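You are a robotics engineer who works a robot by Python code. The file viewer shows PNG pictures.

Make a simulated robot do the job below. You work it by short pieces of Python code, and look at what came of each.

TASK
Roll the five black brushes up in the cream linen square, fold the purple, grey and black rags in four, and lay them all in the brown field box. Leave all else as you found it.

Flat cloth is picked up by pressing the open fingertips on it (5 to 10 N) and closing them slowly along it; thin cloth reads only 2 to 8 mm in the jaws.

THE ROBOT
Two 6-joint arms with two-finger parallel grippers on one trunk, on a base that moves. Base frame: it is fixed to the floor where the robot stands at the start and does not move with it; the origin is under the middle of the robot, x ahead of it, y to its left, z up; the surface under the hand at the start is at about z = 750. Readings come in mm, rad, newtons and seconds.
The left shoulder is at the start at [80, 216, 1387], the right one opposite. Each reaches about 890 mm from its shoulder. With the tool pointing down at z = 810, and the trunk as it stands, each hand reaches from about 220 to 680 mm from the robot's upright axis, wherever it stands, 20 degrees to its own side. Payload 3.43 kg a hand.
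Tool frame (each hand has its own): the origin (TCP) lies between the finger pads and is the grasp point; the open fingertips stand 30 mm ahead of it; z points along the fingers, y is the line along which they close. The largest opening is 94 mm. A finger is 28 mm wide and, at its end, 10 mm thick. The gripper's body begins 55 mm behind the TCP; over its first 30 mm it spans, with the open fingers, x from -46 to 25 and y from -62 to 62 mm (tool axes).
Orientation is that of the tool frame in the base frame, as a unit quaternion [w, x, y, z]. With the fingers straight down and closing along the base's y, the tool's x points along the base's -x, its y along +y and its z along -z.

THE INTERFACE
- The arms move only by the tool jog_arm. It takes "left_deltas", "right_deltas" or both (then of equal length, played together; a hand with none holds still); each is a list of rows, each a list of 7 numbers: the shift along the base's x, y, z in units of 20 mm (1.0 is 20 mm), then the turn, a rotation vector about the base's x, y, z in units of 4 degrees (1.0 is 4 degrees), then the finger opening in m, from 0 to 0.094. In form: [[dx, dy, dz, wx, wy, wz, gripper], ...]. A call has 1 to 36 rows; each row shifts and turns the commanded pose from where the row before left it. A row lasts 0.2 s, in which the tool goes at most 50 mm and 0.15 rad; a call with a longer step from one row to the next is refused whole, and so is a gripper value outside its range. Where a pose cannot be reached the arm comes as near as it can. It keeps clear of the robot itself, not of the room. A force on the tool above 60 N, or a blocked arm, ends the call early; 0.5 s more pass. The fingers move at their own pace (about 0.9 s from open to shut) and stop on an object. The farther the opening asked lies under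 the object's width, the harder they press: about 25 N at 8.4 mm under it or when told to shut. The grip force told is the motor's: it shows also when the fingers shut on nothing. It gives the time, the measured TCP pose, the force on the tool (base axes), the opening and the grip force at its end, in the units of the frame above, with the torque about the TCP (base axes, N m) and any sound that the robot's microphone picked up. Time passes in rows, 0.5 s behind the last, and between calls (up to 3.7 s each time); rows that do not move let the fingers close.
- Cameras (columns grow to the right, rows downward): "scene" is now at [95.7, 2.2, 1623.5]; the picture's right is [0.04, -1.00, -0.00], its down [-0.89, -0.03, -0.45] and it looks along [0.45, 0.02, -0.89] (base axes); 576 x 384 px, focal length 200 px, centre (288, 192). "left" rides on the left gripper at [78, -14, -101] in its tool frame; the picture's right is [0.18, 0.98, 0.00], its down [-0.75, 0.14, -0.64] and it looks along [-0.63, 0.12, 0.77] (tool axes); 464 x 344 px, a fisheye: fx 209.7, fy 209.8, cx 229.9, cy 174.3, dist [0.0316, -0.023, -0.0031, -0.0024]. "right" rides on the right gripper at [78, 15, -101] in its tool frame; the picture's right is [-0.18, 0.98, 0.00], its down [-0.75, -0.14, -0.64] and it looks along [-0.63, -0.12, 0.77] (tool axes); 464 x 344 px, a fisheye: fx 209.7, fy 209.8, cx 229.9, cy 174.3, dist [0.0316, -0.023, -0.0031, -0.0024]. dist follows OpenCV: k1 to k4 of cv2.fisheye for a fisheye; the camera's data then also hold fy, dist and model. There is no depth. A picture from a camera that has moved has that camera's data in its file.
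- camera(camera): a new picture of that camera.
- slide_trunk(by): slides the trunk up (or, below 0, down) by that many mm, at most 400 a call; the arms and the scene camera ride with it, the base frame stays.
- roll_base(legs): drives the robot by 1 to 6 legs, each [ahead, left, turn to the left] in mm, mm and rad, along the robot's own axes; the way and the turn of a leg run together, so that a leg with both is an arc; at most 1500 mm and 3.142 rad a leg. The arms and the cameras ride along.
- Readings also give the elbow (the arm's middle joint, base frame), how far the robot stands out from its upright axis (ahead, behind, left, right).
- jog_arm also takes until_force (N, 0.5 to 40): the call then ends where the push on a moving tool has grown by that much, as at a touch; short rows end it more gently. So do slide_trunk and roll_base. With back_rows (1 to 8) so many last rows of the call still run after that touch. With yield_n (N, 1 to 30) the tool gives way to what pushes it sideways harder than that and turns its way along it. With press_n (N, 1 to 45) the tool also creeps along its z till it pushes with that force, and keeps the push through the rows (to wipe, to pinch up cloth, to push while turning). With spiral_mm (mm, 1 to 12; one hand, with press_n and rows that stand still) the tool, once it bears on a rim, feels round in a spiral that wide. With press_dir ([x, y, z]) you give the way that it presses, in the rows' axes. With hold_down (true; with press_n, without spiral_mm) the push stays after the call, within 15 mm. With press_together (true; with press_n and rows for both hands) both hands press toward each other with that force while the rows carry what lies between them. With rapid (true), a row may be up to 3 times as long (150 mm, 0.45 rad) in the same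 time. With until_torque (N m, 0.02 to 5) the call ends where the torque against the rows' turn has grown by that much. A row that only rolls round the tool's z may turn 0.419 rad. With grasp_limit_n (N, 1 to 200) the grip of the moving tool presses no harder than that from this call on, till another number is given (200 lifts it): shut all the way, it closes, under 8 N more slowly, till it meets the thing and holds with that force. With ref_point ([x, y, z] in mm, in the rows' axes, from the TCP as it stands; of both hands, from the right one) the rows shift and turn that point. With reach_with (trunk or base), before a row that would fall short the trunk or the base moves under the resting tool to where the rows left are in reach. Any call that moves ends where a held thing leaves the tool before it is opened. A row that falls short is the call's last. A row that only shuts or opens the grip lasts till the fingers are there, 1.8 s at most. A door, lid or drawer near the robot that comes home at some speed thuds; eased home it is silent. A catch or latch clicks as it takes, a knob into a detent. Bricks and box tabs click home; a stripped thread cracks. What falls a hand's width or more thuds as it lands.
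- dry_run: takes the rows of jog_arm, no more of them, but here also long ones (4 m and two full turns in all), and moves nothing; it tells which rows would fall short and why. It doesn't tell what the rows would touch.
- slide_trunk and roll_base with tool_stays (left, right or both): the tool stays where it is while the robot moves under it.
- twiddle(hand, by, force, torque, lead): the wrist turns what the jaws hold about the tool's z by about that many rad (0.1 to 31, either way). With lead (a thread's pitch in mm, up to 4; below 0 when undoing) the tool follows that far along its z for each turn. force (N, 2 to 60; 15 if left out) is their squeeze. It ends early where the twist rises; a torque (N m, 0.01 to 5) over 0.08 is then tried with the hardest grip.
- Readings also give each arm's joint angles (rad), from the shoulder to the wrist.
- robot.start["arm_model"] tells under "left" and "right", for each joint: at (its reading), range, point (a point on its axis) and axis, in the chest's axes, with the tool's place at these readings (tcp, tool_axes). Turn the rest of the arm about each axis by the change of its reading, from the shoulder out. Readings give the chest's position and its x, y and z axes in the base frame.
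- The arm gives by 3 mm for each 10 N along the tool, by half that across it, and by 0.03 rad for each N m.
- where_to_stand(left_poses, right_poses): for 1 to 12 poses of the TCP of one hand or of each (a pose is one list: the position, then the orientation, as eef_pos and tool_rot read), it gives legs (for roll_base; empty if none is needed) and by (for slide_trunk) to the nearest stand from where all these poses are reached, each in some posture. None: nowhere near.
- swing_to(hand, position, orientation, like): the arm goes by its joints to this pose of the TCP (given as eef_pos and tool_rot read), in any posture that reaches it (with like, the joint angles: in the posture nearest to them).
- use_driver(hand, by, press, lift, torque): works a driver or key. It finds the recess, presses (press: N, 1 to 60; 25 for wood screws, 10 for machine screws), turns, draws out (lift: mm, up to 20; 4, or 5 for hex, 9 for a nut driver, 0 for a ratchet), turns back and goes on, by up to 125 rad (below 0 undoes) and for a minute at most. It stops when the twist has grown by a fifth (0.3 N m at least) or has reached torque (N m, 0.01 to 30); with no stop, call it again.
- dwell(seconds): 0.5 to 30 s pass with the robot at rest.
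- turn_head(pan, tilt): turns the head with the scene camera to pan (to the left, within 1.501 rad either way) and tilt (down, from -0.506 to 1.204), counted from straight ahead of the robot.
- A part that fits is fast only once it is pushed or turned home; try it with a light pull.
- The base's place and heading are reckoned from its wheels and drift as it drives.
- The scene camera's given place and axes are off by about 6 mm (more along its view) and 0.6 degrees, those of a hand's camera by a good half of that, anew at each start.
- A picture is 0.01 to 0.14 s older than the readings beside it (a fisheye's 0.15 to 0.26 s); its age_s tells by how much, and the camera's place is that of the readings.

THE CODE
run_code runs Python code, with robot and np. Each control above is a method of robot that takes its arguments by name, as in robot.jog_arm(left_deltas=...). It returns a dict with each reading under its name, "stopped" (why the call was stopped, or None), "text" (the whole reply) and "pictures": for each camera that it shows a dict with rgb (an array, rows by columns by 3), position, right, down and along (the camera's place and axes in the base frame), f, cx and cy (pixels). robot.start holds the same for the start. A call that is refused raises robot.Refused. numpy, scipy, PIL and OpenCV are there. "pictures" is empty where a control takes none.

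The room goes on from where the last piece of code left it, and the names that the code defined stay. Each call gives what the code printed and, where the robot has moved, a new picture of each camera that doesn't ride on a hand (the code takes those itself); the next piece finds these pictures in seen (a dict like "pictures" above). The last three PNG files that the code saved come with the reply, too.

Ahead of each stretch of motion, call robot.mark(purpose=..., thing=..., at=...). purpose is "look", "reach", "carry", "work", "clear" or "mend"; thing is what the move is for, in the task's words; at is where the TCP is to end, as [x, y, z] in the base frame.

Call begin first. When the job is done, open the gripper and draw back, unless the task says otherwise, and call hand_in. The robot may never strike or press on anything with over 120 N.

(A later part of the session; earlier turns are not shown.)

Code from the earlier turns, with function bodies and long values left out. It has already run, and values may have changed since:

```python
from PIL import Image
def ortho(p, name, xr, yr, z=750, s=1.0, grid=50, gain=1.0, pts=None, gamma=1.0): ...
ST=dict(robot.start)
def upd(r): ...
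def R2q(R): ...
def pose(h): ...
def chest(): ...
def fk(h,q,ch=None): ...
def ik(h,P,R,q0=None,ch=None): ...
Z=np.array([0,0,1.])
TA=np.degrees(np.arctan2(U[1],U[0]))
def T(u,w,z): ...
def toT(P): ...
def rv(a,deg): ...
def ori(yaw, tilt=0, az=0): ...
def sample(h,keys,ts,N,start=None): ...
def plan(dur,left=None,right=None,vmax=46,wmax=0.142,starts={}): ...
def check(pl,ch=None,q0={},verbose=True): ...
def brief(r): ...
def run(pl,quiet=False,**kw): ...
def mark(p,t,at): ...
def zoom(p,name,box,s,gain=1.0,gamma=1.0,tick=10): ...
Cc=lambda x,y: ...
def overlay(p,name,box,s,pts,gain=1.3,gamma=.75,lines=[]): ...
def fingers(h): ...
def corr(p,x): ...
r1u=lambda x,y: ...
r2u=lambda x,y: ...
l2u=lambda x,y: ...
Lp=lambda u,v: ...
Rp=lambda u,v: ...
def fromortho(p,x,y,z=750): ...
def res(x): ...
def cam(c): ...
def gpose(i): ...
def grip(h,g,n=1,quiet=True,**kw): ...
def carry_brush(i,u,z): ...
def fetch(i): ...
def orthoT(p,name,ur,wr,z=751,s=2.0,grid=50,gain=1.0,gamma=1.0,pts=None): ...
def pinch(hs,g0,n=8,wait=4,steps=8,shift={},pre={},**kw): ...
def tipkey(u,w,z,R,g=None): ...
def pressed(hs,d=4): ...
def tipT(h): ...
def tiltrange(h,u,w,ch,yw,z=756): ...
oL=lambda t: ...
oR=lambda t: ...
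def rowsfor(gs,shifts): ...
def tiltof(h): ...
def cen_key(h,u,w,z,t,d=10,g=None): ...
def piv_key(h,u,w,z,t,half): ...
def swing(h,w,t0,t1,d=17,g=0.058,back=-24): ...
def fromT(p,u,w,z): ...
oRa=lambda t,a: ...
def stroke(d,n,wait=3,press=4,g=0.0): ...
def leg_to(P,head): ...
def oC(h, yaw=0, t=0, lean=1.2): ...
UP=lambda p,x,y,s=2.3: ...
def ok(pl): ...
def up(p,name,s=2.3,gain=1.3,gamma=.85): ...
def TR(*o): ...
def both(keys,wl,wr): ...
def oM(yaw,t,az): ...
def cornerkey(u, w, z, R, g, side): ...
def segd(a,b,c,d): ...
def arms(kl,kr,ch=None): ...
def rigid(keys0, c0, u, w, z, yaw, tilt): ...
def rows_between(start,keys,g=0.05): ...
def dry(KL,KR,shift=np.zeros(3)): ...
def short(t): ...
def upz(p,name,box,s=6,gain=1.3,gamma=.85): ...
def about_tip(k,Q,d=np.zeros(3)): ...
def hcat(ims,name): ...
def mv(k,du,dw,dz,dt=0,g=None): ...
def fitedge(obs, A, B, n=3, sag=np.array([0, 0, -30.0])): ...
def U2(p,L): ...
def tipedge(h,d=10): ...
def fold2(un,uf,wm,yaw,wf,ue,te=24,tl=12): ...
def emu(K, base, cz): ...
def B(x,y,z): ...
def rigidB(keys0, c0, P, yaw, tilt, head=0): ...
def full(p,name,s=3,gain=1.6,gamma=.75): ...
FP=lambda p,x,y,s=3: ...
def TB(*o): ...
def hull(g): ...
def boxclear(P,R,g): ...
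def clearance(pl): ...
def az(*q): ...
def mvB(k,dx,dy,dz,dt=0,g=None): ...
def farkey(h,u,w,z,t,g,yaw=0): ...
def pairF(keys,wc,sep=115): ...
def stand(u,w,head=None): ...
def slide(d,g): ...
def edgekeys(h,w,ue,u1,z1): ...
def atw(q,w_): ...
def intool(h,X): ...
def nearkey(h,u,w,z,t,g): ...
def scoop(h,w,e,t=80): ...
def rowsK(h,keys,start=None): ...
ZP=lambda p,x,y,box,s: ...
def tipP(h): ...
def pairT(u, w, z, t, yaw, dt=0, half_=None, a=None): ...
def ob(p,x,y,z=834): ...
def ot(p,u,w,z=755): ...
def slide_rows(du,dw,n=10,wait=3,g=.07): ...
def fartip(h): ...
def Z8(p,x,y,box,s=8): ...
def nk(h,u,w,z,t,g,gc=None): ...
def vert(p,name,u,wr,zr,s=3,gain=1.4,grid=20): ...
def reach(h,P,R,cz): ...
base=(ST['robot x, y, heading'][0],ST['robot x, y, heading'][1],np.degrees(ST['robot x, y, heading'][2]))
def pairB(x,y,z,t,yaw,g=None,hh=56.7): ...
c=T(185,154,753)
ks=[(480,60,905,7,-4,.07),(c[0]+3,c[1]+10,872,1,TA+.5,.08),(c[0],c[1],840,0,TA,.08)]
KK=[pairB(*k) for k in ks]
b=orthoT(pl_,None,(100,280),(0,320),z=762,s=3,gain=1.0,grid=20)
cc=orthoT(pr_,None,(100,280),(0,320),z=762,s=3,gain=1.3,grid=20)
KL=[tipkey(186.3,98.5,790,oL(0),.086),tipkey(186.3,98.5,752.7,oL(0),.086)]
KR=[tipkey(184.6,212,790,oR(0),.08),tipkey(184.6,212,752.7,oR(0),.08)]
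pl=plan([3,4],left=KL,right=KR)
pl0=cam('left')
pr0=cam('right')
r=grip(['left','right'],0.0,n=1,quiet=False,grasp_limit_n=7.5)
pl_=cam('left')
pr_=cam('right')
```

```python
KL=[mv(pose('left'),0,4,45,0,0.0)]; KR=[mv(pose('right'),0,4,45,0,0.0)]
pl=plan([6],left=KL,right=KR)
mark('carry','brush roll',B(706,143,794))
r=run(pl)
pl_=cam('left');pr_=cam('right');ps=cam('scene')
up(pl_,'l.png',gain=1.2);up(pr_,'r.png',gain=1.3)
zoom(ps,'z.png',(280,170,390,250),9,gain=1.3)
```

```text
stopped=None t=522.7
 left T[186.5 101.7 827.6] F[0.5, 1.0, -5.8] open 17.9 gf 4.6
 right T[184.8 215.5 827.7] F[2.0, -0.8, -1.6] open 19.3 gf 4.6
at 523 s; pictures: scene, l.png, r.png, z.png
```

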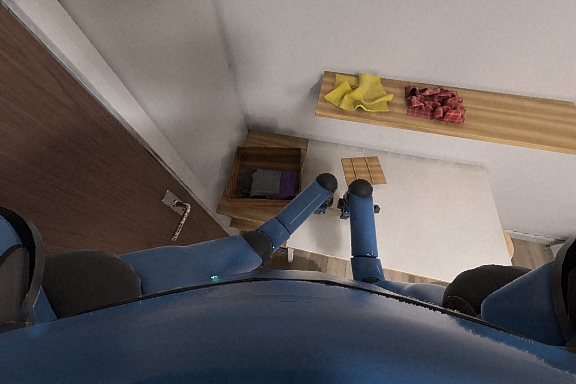

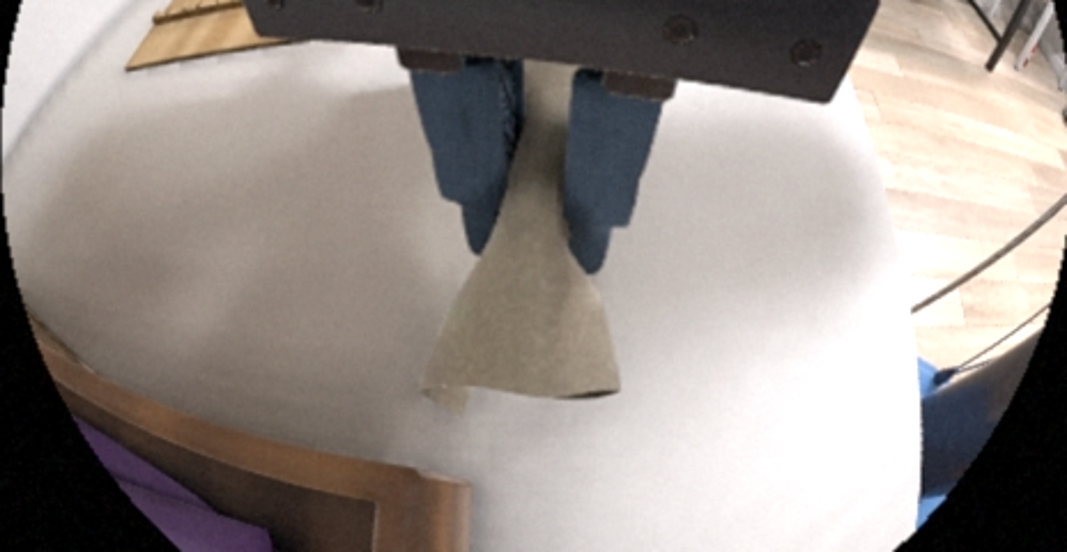

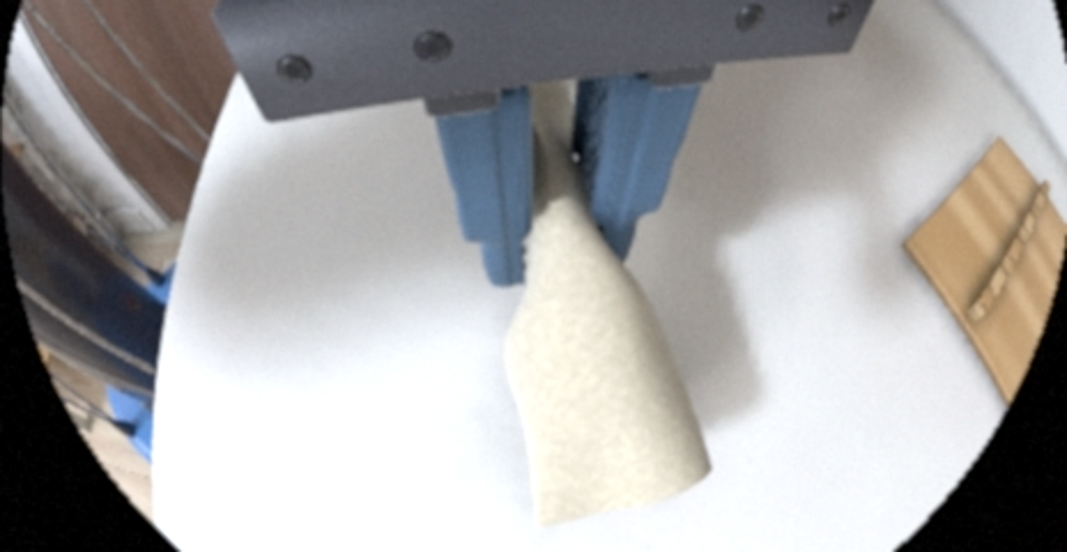

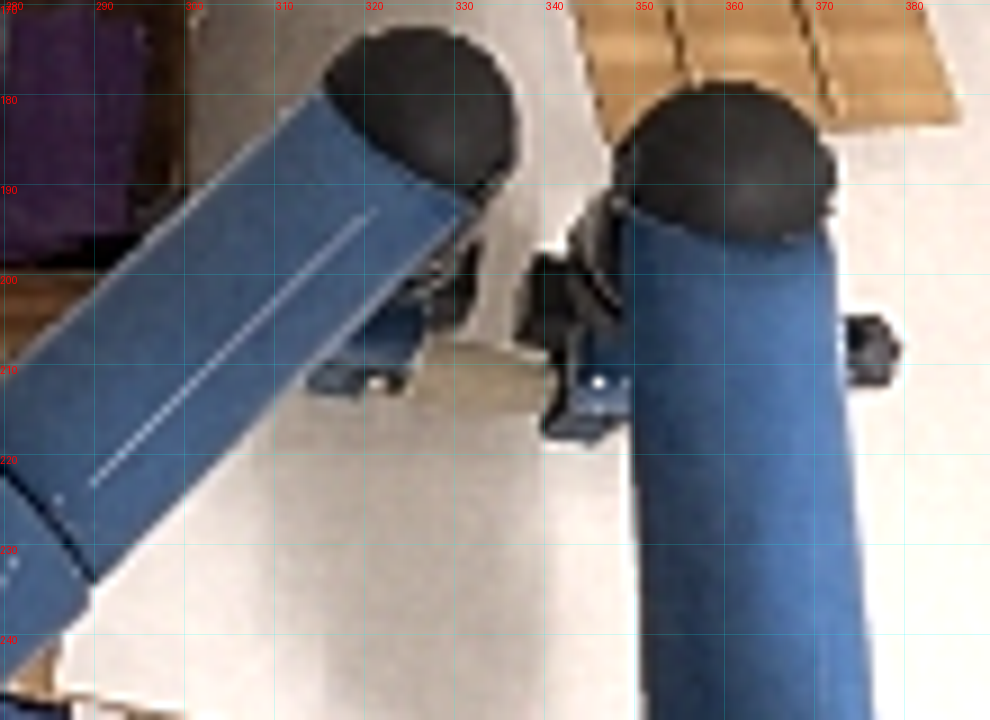

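```python
keys0={h:pose(h) for h in('left','right')}; c0=(tipP('left')+tipP('right'))/2; print(c0)
d=tipP('left')-tipP('right'); yaw_t=np.degrees(np.arctan2(d[0],d[1]))+0.3; print(yaw_t)
def pr(x,y,z,t,yaw,g=0.0):
    k=rigidB(keys0,c0,B(x,y,z),yaw,t,head=0); return (*k['left'],g),(*k['right'],g)
ks=[(440,-100,862,1,0.5),(474,-45,912,6,2.5),(570,105,935,13,6),(655,182,943,18,yaw_t),(690,200,943,20,yaw_t)]
KK=[pr(*k) for k in ks]; KL=[k[0] for k in KK]; KR=[k[1] for k in KK]
pl=plan([4,4,6,5,4],left=KL,right=KR); check(pl); clearance(pl); ok(pl)
ks2=[(690,200,803,20,yaw_t),(696,200,785,19,yaw_t),(706,200,772,18,yaw_t),(711,200,768.5,17.5,yaw_t)]
K2=[pr(*k) for k in ks2]
base=(ST['robot x, y, heading'][0],ST['robot x, y, heading'][1],np.degrees(ST['robot x, y, heading'][2]))
for i,h in enumerate(('left','right')):
    q=np.array(ST[h+'_joint angles'])
    for k in emu([k[i] for k in K2],base,1258):
        q,e=ik(h,k[0],k[1],q,None); print(h,round(float(e),1),q.round(2))
print([(k[0]+30*k[1][:,2]).round(1) for k in K2[-1]])
```

```text
[ 435.47277366 -103.18025532  797.65009007]
9.18346419980923
left rows 23 ikerr 0.0 shelf 123 elbow z 1063 maxdq 0.07 q5min 1.52 qend [-0.05  0.54  0.    1.33 -0.02 -1.52 -1.52]
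right rows 23 ikerr 0.0 shelf 81 elbow z 1034 maxdq 0.1 q5min 1.36 qend [-0.5   0.79  0.    0.88 -0.17 -1.36 -1.07]
left box 63 (row 2) floor 44 wall 29
right box 94 (row 11) floor 44 wall 339
every row is in reach
left 0.0 [-0.05  0.54  0.    1.33 -0.02 -1.52 -1.52]
left 0.0 [-0.05  0.56  0.    1.24 -0.01 -1.47 -1.52]
left 0.0 [-0.05  0.6   0.    1.13 -0.01 -1.42 -1.52]
left 0.0 [-0.05  0.63  0.    1.08 -0.01 -1.4  -1.52]
right 0.0 [-0.5   0.79  0.    0.88 -0.17 -1.36 -1.07]
right 0.0 [-0.49  0.84  0.    0.74 -0.17 -1.28 -1.06]
right 0.0 [-0.48  0.94  0.    0.51 -0.16 -1.16 -1.05]
right 0.0 [-0.48  1.04  0.    0.27 -0.16 -1.05 -1.04]
[array([710.7, 256.9, 768.4]), array([711.3, 143.1, 768.6])]
at 523 s; pictures: scene
```

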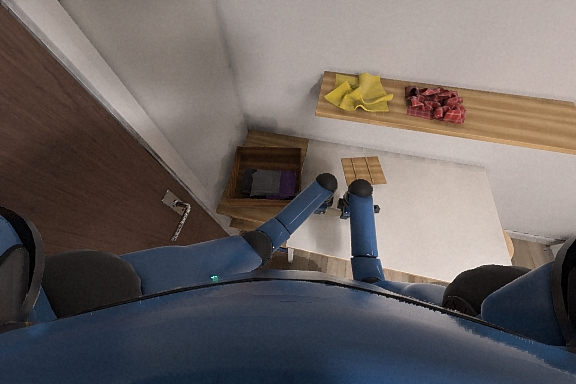

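```python
print(ST['clock'],tipP('left').round(1),tipP('right').round(1))
ks=[(440,-100,862,1,0.5),(474,-45,912,6,2.5),(570,105,938,13,6),(655,182,951,18,yaw_t),(690,200,953,20,yaw_t)]
KK=[pr(*k) for k in ks]; KL=[k[0] for k in KK]; KR=[k[1] for k in KK]
pl=plan([4,4,6,5,4],left=KL,right=KR); check(pl); clearance(pl); ok(pl)
mark('carry','brush roll',B(702,143,797))
r=run(pl)
print(tipP('left').round(1),tipP('right').round(1),chest()[0])
pl_=cam('left');pr_=cam('right');ps=cam('scene')
up(pl_,'l.png',gain=1.4);up(pr_,'r.png',gain=1.6)
b=ortho(pl_,None,(560,800),(-20,420),z=834,s=2,gain=1.3,grid=20); cc=ortho(pr_,None,(560,800),(-20,420),z=834,s=2,gain=1.6,grid=20)
hcat([b,cc],'o.png')
```

```text
522.7 [444.3 -47.  797.6] [ 426.7 -159.4  797.7]
left rows 23 ikerr 0.0 shelf 123 elbow z 1063 maxdq 0.07 q5min 1.55 qend [-0.05  0.54  0.    1.36 -0.02 -1.55 -1.52]
right rows 23 ikerr 0.0 shelf 81 elbow z 1034 maxdq 0.1 q5min 1.39 qend [-0.5   0.79  0.    0.91 -0.17 -1.39 -1.07]
left box 63 (row 2) floor 44 wall 29
right box 96 (row 11) floor 44 wall 339
every row is in reach
stopped=None t=528.2
 left T[ 376.7 -232.1  980.9] F[-2.0, 0.6, -0.2] open 17.0 gf 5.2
 right T[ 393.2 -119.8  981.5] F[1.1, -0.9, 0.3] open 18.9 gf 6.4
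[690.1 256.7 952.7] [690.5 143.2 953.3] [   1.9   62.4 1397.7]
at 528 s; pictures: scene, l.png, r.png, o.png
```

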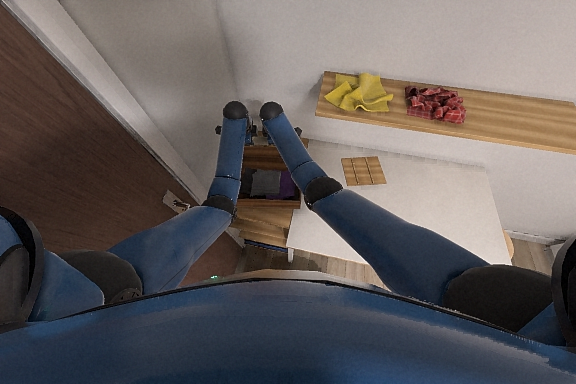

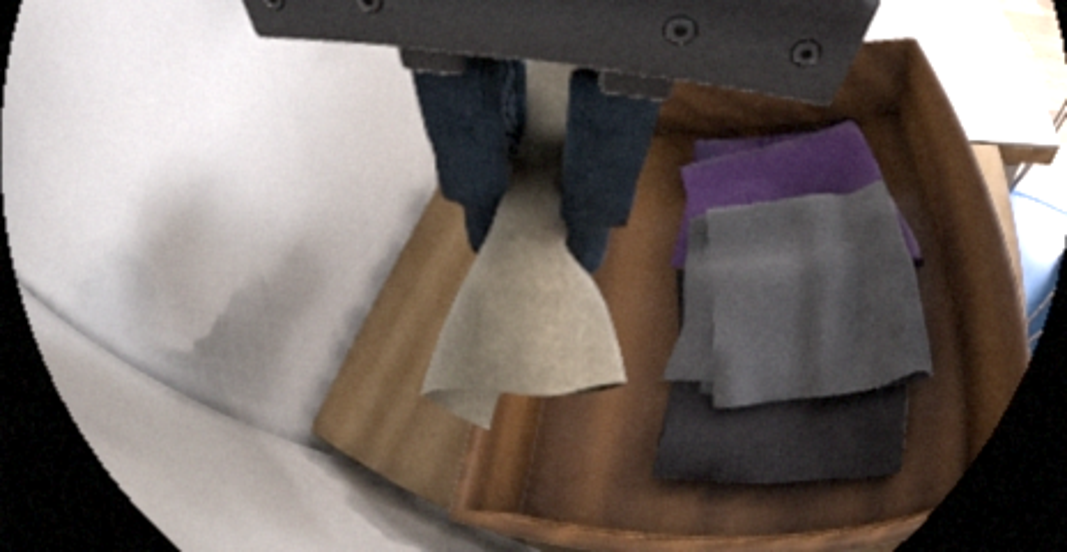

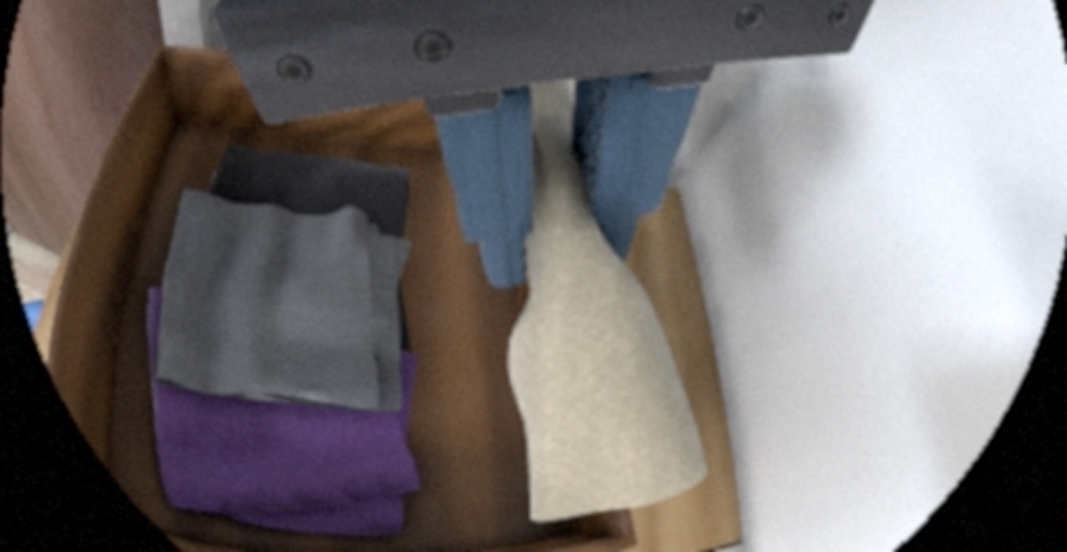

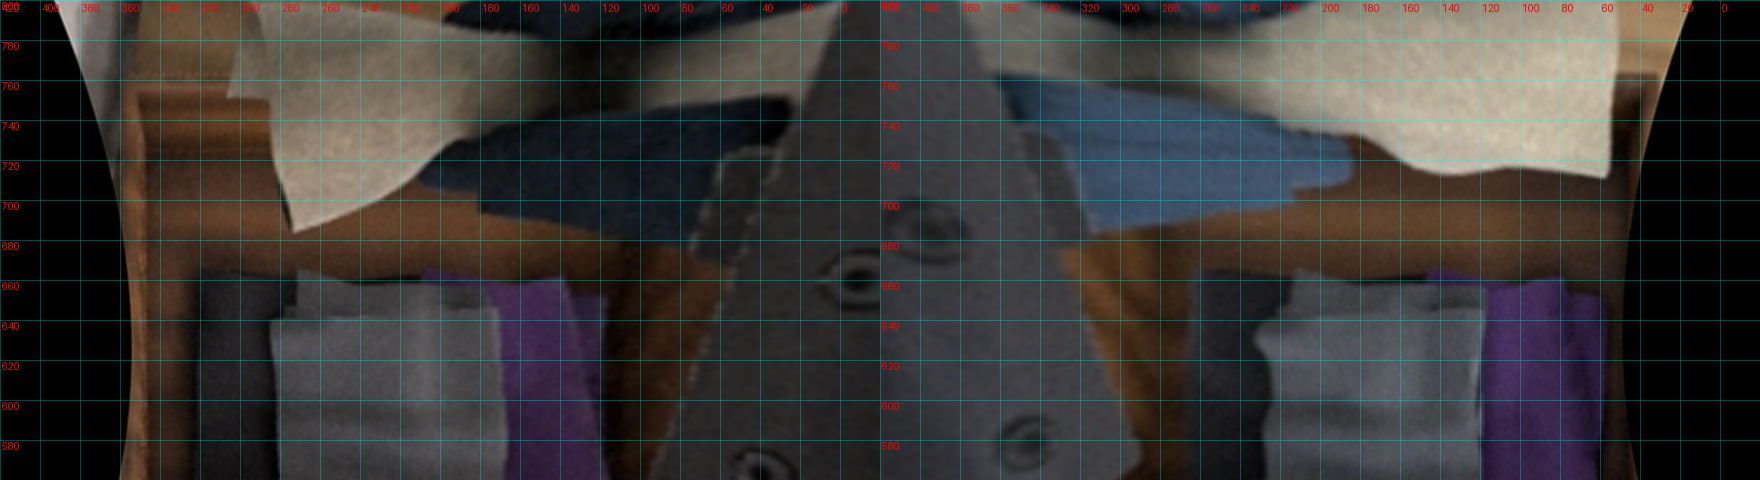

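```python
mark('carry','brush roll',pose('right')[0]-B(0,0,148))
r=upd(robot.slide_trunk(by=-148)); brief(r)
print(tipP('left').round(1),tipP('right').round(1),chest()[0])
pl_=cam('left');pr_=cam('right');ps=cam('scene')
up(pl_,'l.png',gain=1.5);up(pr_,'r.png',gain=1.8)
b=ortho(pl_,None,(600,800),(180,380),z=790,s=4,gain=1.4,grid=20); cc=ortho(pr_,None,(600,800),(0,200),z=790,s=4,gain=1.7,grid=20)
hcat([b,cc],'o.png')
```

```text
stopped=None t=530.6
 left T[ 376.  -232.   833.6] F[0.7, 1.3, -0.2] open 17.0 gf 5.1
 right T[ 392.6 -120.   834.5] F[1.8, -1.2, 0.4] open 18.9 gf 6.6
[689.4 256.7 805.4] [689.9 143.4 806.3] [   1.3   62.3 1249.5]
at 531 s; pictures: scene, l.png, r.png, o.png
```

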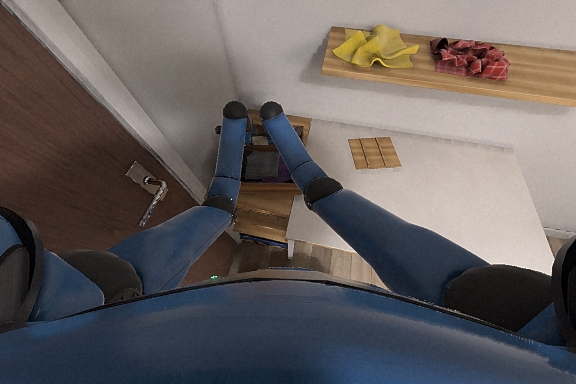

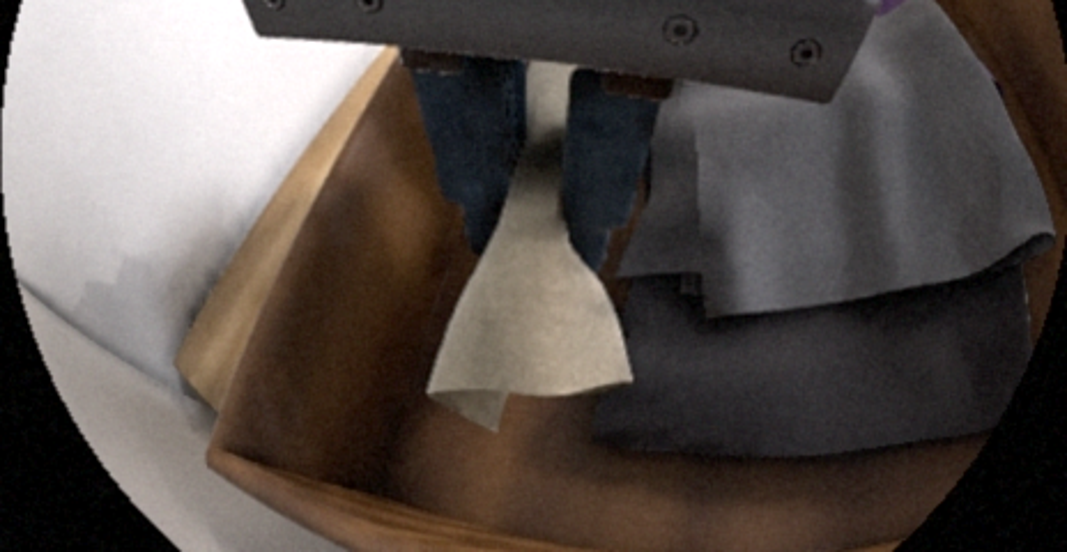

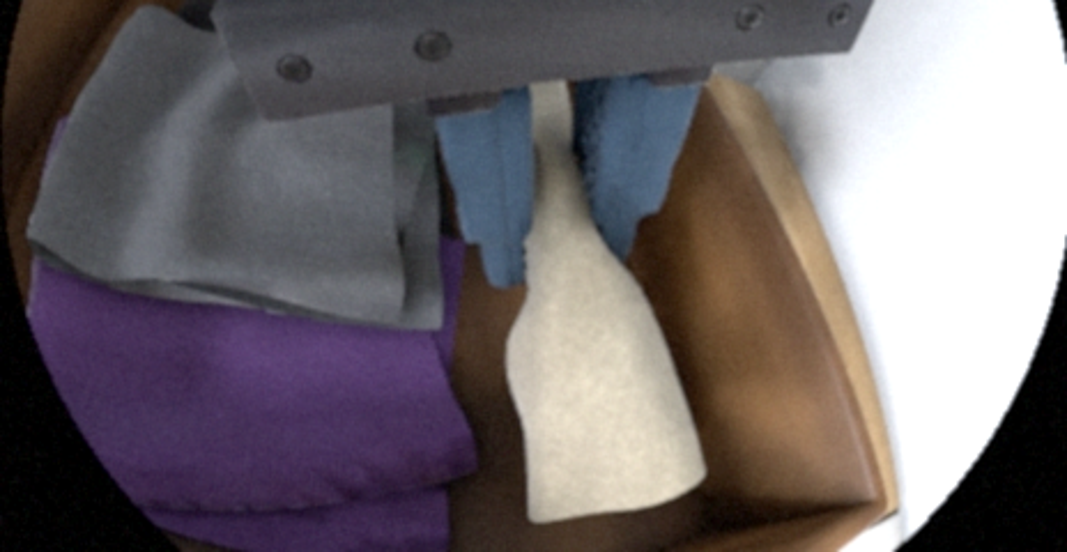

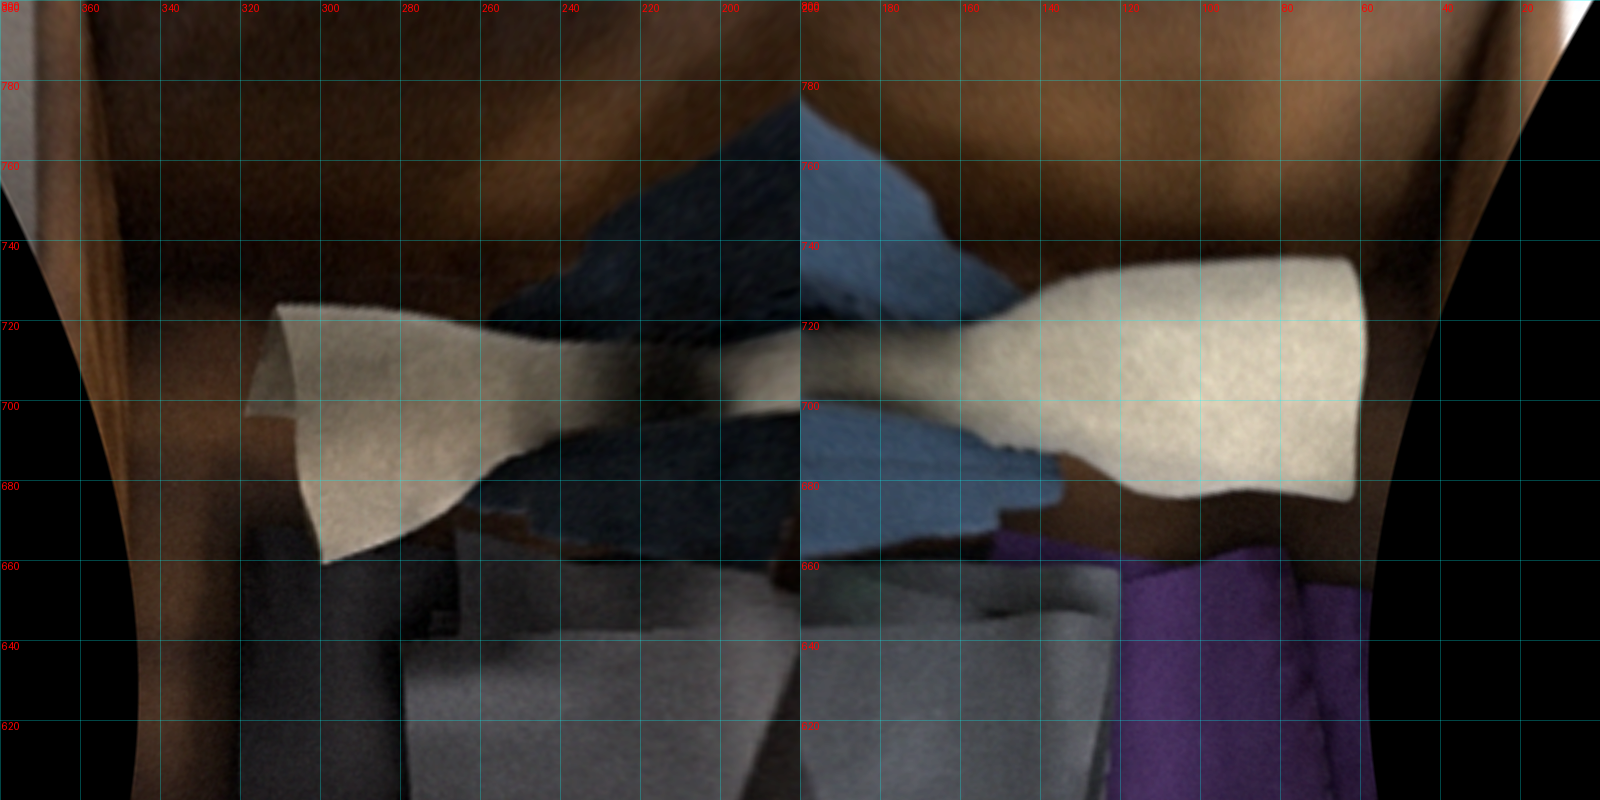

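```python
ks2=[(696,200,786,19,yaw_t),(706,200,773,18,yaw_t),(711,200,768.5,17,yaw_t)]
KK=[pr(*k) for k in ks2]; KL=[k[0] for k in KK]; KR=[k[1] for k in KK]
pl=plan([3,3,3],left=KL,right=KR); check(pl); ok(pl)
for h,(rows,Ps,Rs) in pl.items(): print(h,np.round(boxclear(Ps[-1],Rs[-1],.019),1))
mark('carry','brush roll',KR[-1][0])
r=run(pl)
print(tipP('left').round(1),tipP('right').round(1),chest()[0])
pl_=cam('left');pr_=cam('right');ps=cam('scene')
up(pl_,'l.png',gain=1.5);up(pr_,'r.png',gain=1.8)
b=ortho(pl_,None,(600,800),(180,380),z=768,s=4,gain=1.4,grid=20); cc=ortho(pr_,None,(600,800),(0,200),z=768,s=4,gain=1.7,grid=20)
hcat([b,cc],'o.png')
```

```text
left rows 9 ikerr 0.0 shelf 1000000000 elbow z 958 maxdq 0.04 q5min 1.43 qend [-0.05  0.63  0.    1.09 -0.01 -1.43 -1.52]
right rows 9 ikerr 0.0 shelf 130 elbow z 1021 maxdq 0.08 q5min 1.12 qend [-0.48  1.01  0.    0.37 -0.15 -1.12 -1.05]
every row is in reach
left [23.1  1.7]
right [22.6  1.8]
stopped=None t=533.0
 left T[ 399.4 -235.4  796.4] F[-1.3, -0.2, -1.8] open 17.0 gf 5.7
 right T[ 415.3 -123.   796.5] F[2.1, 3.8, -0.3] open 18.9 gf 7.1
[711.3 256.8 767.7] [711.5 143.2 767.9] [   1.6   62.3 1249.5]
at 533 s; pictures: scene, l.png, r.png, o.png
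```

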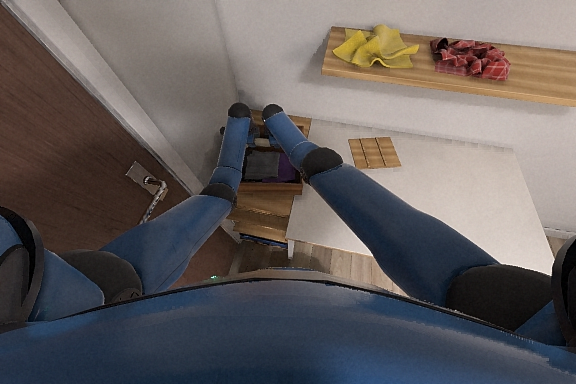

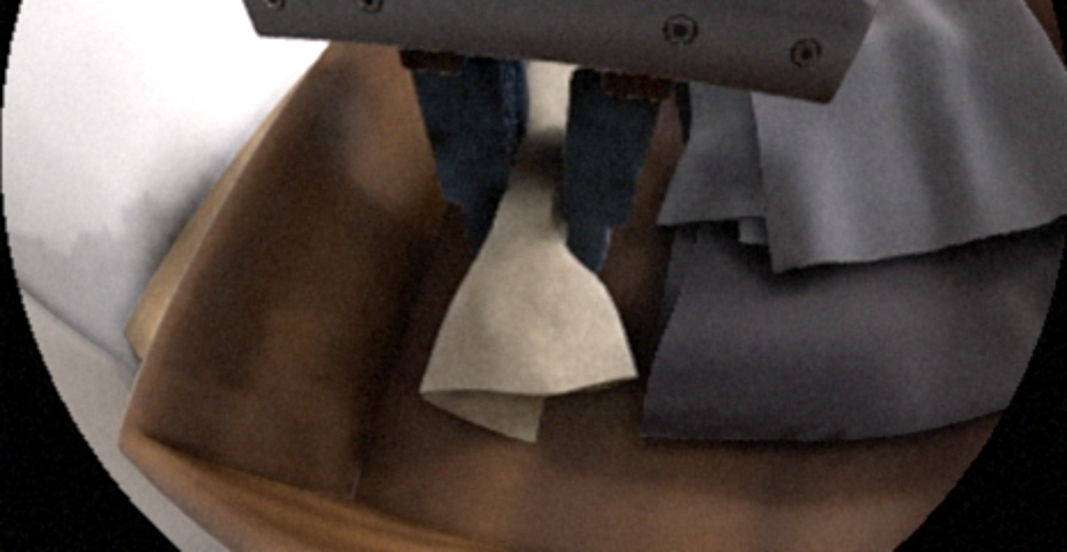

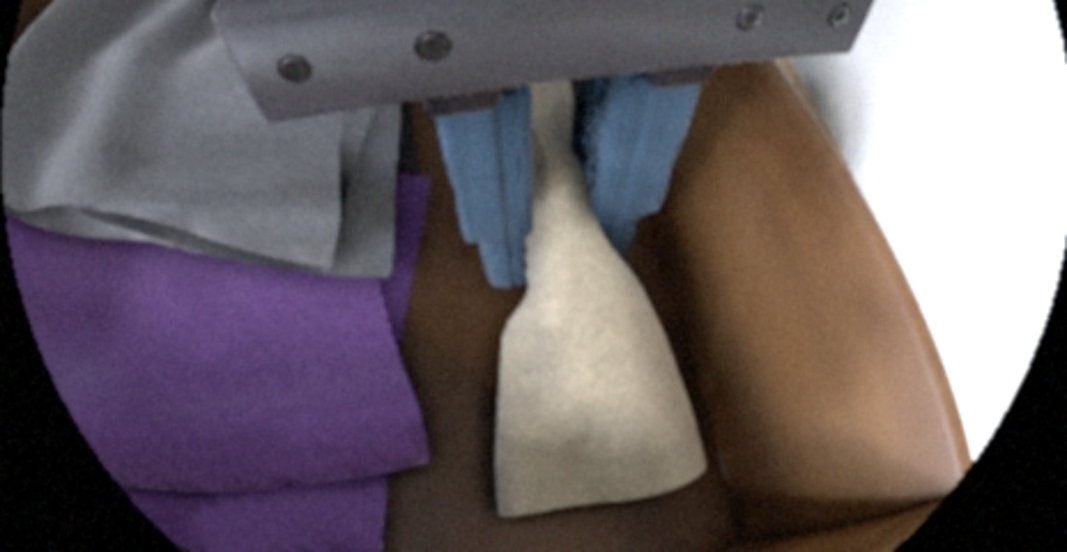

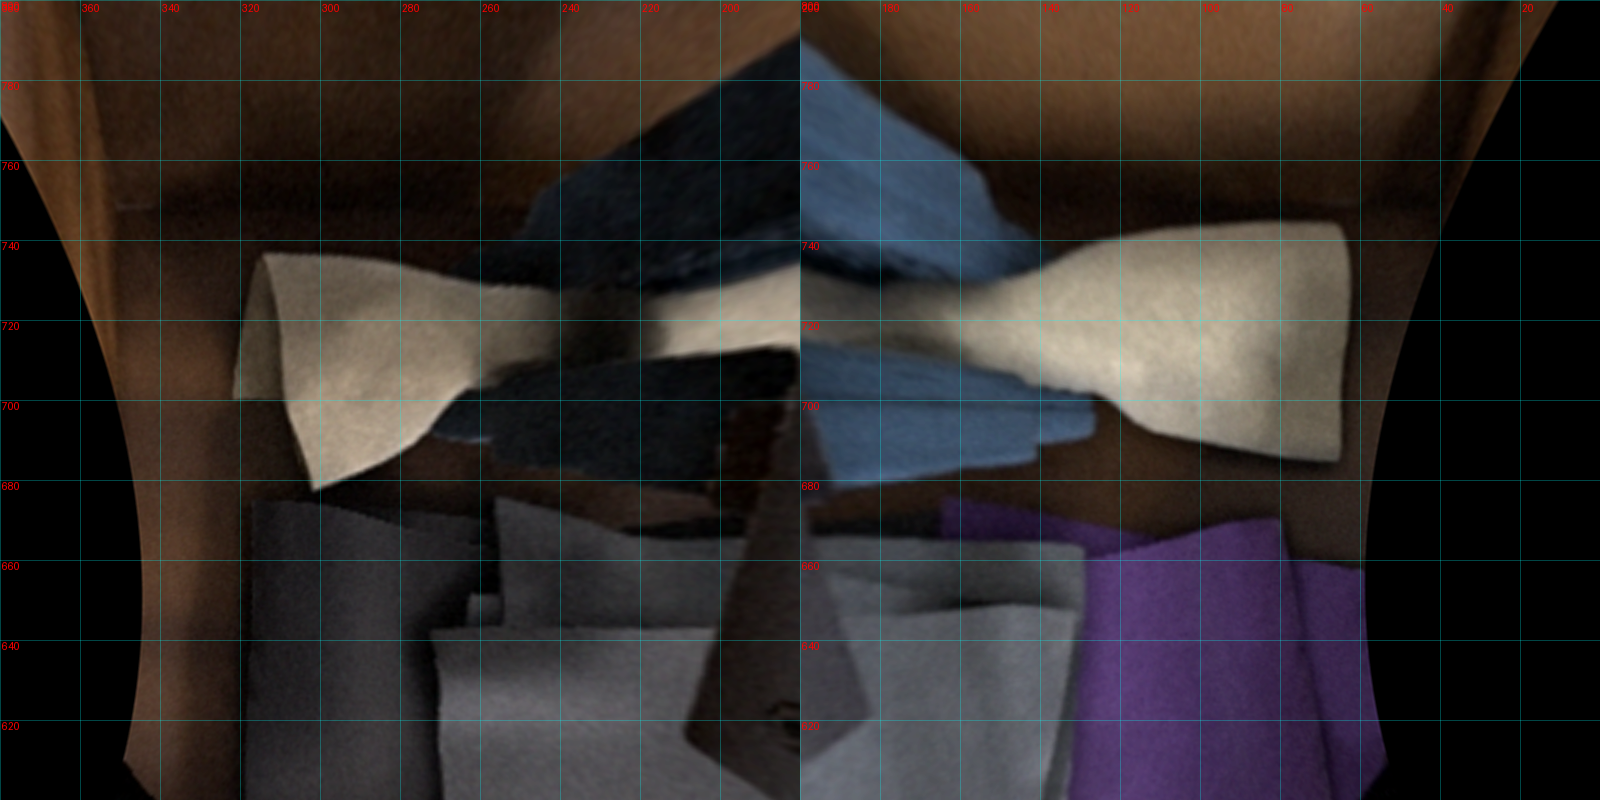

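```python
seq=[(0,0,2,0,.026),(0,0,3.5,0,.034),(-.5,0,5,0,.043),(-1.5,0,6.5,0,.052),(-3,0,9,0,.060),(-6,0,22,0,.060),(-14,0,48,0,.060)]
kl,kr=pose('left'),pose('right')
KL=[mvB(kl,*s) for s in seq]; KR=[mvB(kr,*s) for s in seq]
pl=plan([2,1,1,1,2,2,3],left=KL,right=KR); check(pl); clearance(pl); ok(pl)
mark('clear','brush roll',KR[-1][0]+B(0,0,148))
r=run(pl)
pl_=cam('left');pr_=cam('right')
up(pl_,'l.png',gain=1.5);up(pr_,'r.png',gain=1.8)
b=ortho(pl_,None,(600,800),(130,380),z=772,s=3.5,gain=1.4,grid=20); cc=ortho(pr_,None,(600,800),(0,250),z=772,s=3.5,gain=1.7,grid=20)
hcat([b,cc],'o.png')
print(tipP('left').round(1),tipP('right').round(1))
```

```text
left rows 12 ikerr 0.0 shelf 1000000000 elbow z 974 maxdq 0.04 q5min 1.43 qend [-0.05  0.61  0.    1.29 -0.02 -1.6  -1.52]
right rows 12 ikerr 0.0 shelf 132 elbow z 1042 maxdq 0.08 q5min 1.12 qend [-0.49  0.86  0.    0.82 -0.14 -1.42 -1.09]
left box 5 (row 5) floor 1 wall 25
right box 5 (row 5) floor 1 wall 335
every row is in reach
stopped=None t=536.2
 left T[ 385.4 -233.6  844.5] F[0.2, 0.6, -0.9] open 60.3 gf 0.1
 right T[ 401.  -120.3  844.3] F[0.2, -0.9, -0.2] open 60.0 gf 0.0
[697.2 257.  815.8] [696.8 142.6 815.6]
at 536 s; pictures: scene, l.png, r.png, o.png
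```

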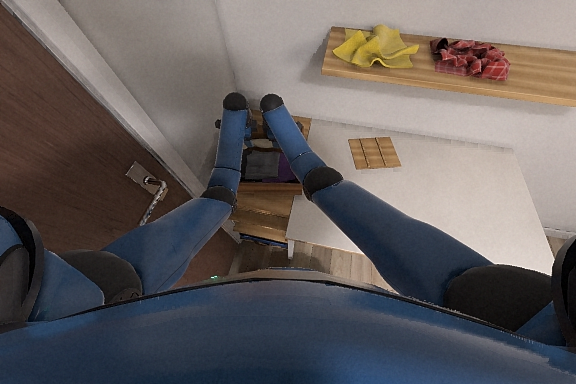

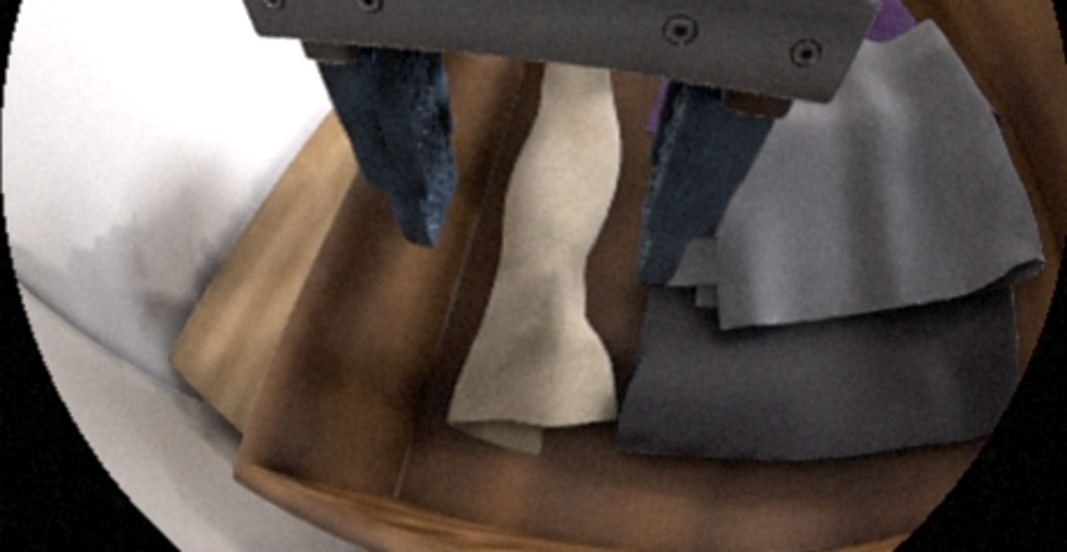

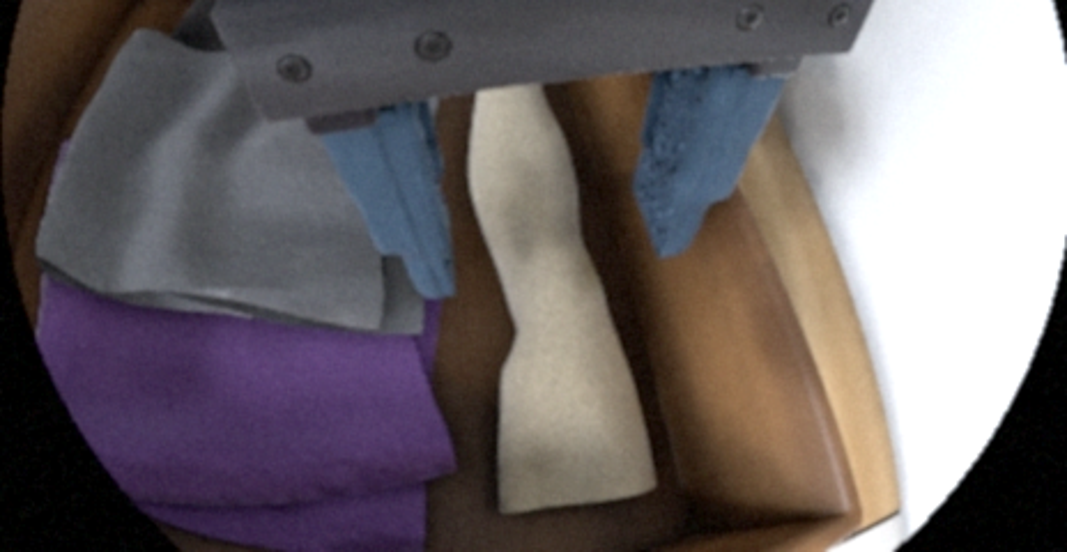

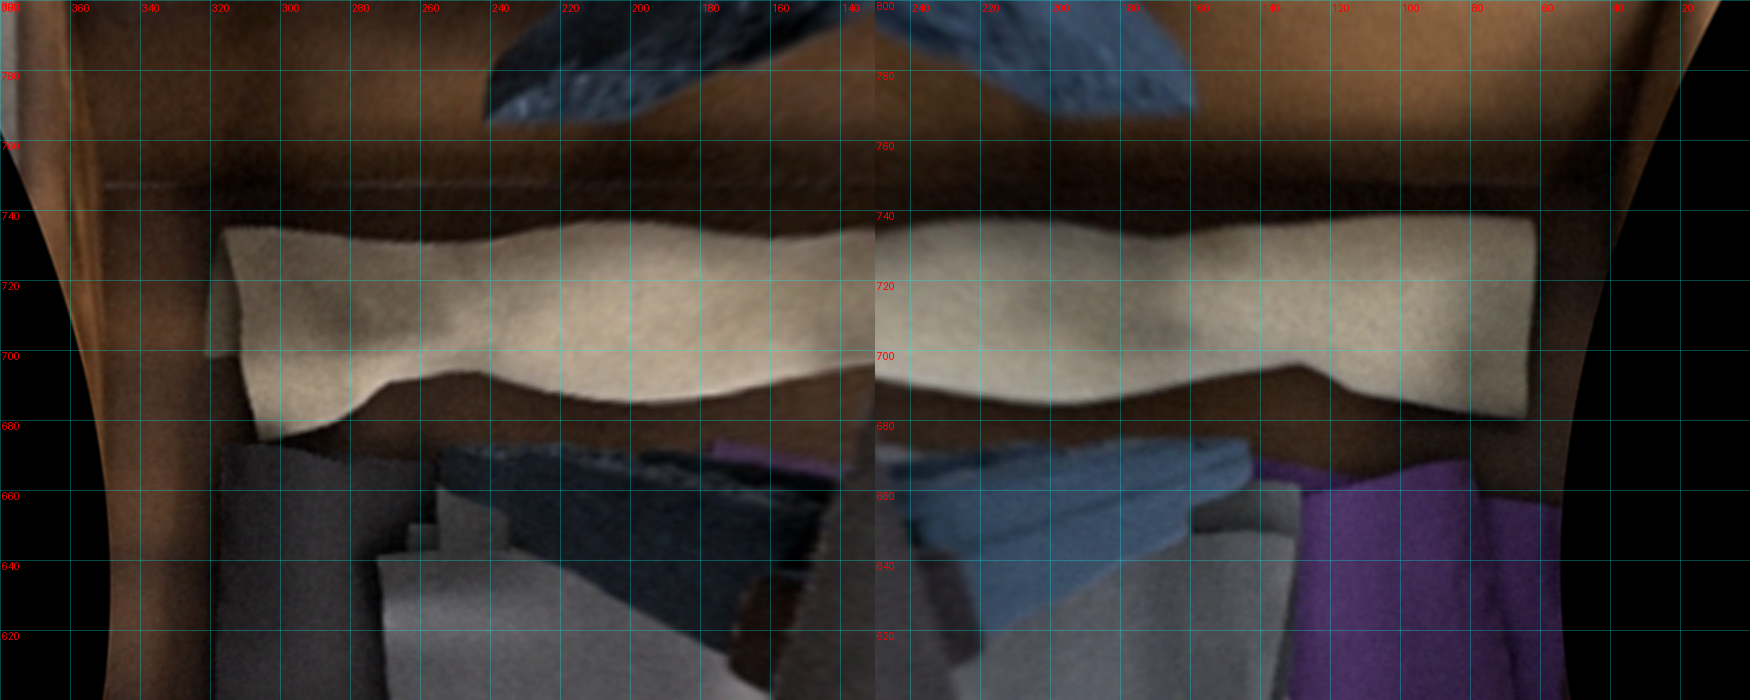

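```python
mark('clear','brush roll',pose('right')[0]+B(0,0,148))
r=upd(robot.slide_trunk(by=148)); brief(r)
print(tipP('left').round(1),tipP('right').round(1),chest()[0])
pl_=cam('left');pr_=cam('right'); keepL,keepR=pl_,pr_
up(pl_,'l.png',gain=1.5);up(pr_,'r.png',gain=1.7)
def tk(x,y,z,t,yaw,s,g): R=ori(yaw+s,t,yaw); return (B(x,y,z)-30*R[:,2],R,g)
KL=[tk(560,245,960,24,0,-90,.07),tk(400,220,940,32,0,-90,.08)]
KR=[tk(560,50,960,24,0,90,.07),tk(400,-90,940,32,0,90,.08)]
pl=plan([5,6],left=KL,right=KR); check(pl); clearance(pl); ok(pl)
for h,(rows,Ps,Rs) in pl.items(): print(h,[toT(P+R@np.array([112,0,-101])).round() for P,R in zip(Ps[::3],Rs[::3])])
```

```text
stopped=None t=538.7
 left T[ 385.6 -233.3  991.4] F[1.1, 0.5, -3.0] open 60.3 gf 0.0
 right T[ 401.8 -120.5  991.4] F[2.5, -1.3, -0.3] open 60.0 gf 0.1
[697.2 256.7 962.7] [697.6 142.6 962.7] [   2.    62.4 1397.2]
left rows 12 ikerr 0.0 shelf 1000000000 elbow z 1033 maxdq 0.15 q5min 1.44 qend [-0.3  -0.38  0.    2.36 -0.15 -1.44 -1.3 ]
right rows 12 ikerr 0.0 shelf 116 elbow z 1034 maxdq 0.23 q5min 1.42 qend [-0.3  -0.39  0.    2.37 -0.17 -1.44 -1.28]
left box 98 (row 7) floor 153 wall 27
right box 100 (row 6) floor 153 wall 337
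every row is in reach
left [array([ 340., -340., 1088.]), array([ 274., -326., 1085.]), array([ 176., -303., 1078.]), array([  75., -274., 1062.]), array([  20., -257., 1051.])]
right [array([ 390.,   -6., 1089.]), array([ 328.,   43., 1085.]), array([ 236.,  121., 1078.]), array([ 145.,  216., 1062.]), array([  96.,  271., 1051.])]
at 539 s; pictures: scene, l.png, r.png
```

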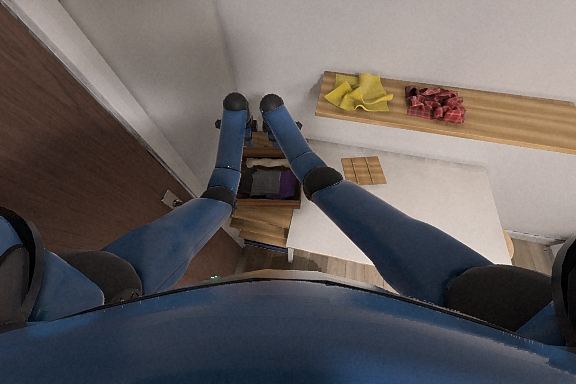

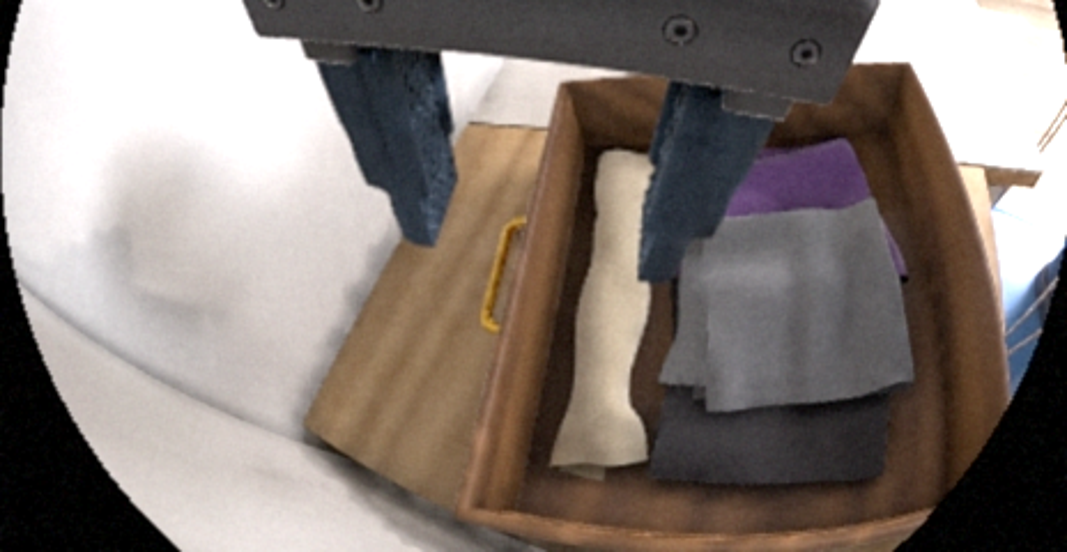

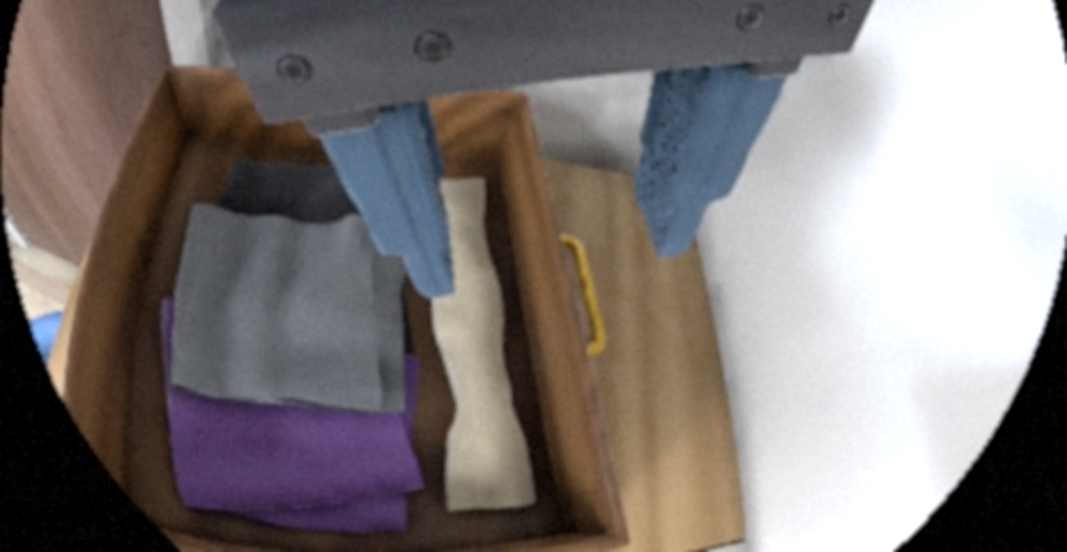

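```python
mark('clear','brown field box',KR[-1][0])
r=run(pl)
ps=cam('scene');pl_=cam('left');pr_=cam('right')
zoom(ps,'z.png',(200,40,540,290),4,gain=1.5,gamma=.85,tick=1000)
up(pl_,'l.png',gain=1.4);up(pr_,'r.png',gain=1.5)
```

```text
stopped=None t=541.5
 left T[  88.6 -154.9  966.4] F[0.6, 1.9, 0.1] open 80.3 gf 0.0
 right T[132.4 152.9 966.4] F[3.1, 0.2, 0.3] open 80.0 gf 0.0
at 542 s; pictures: scene, z.png, l.png, r.png
```

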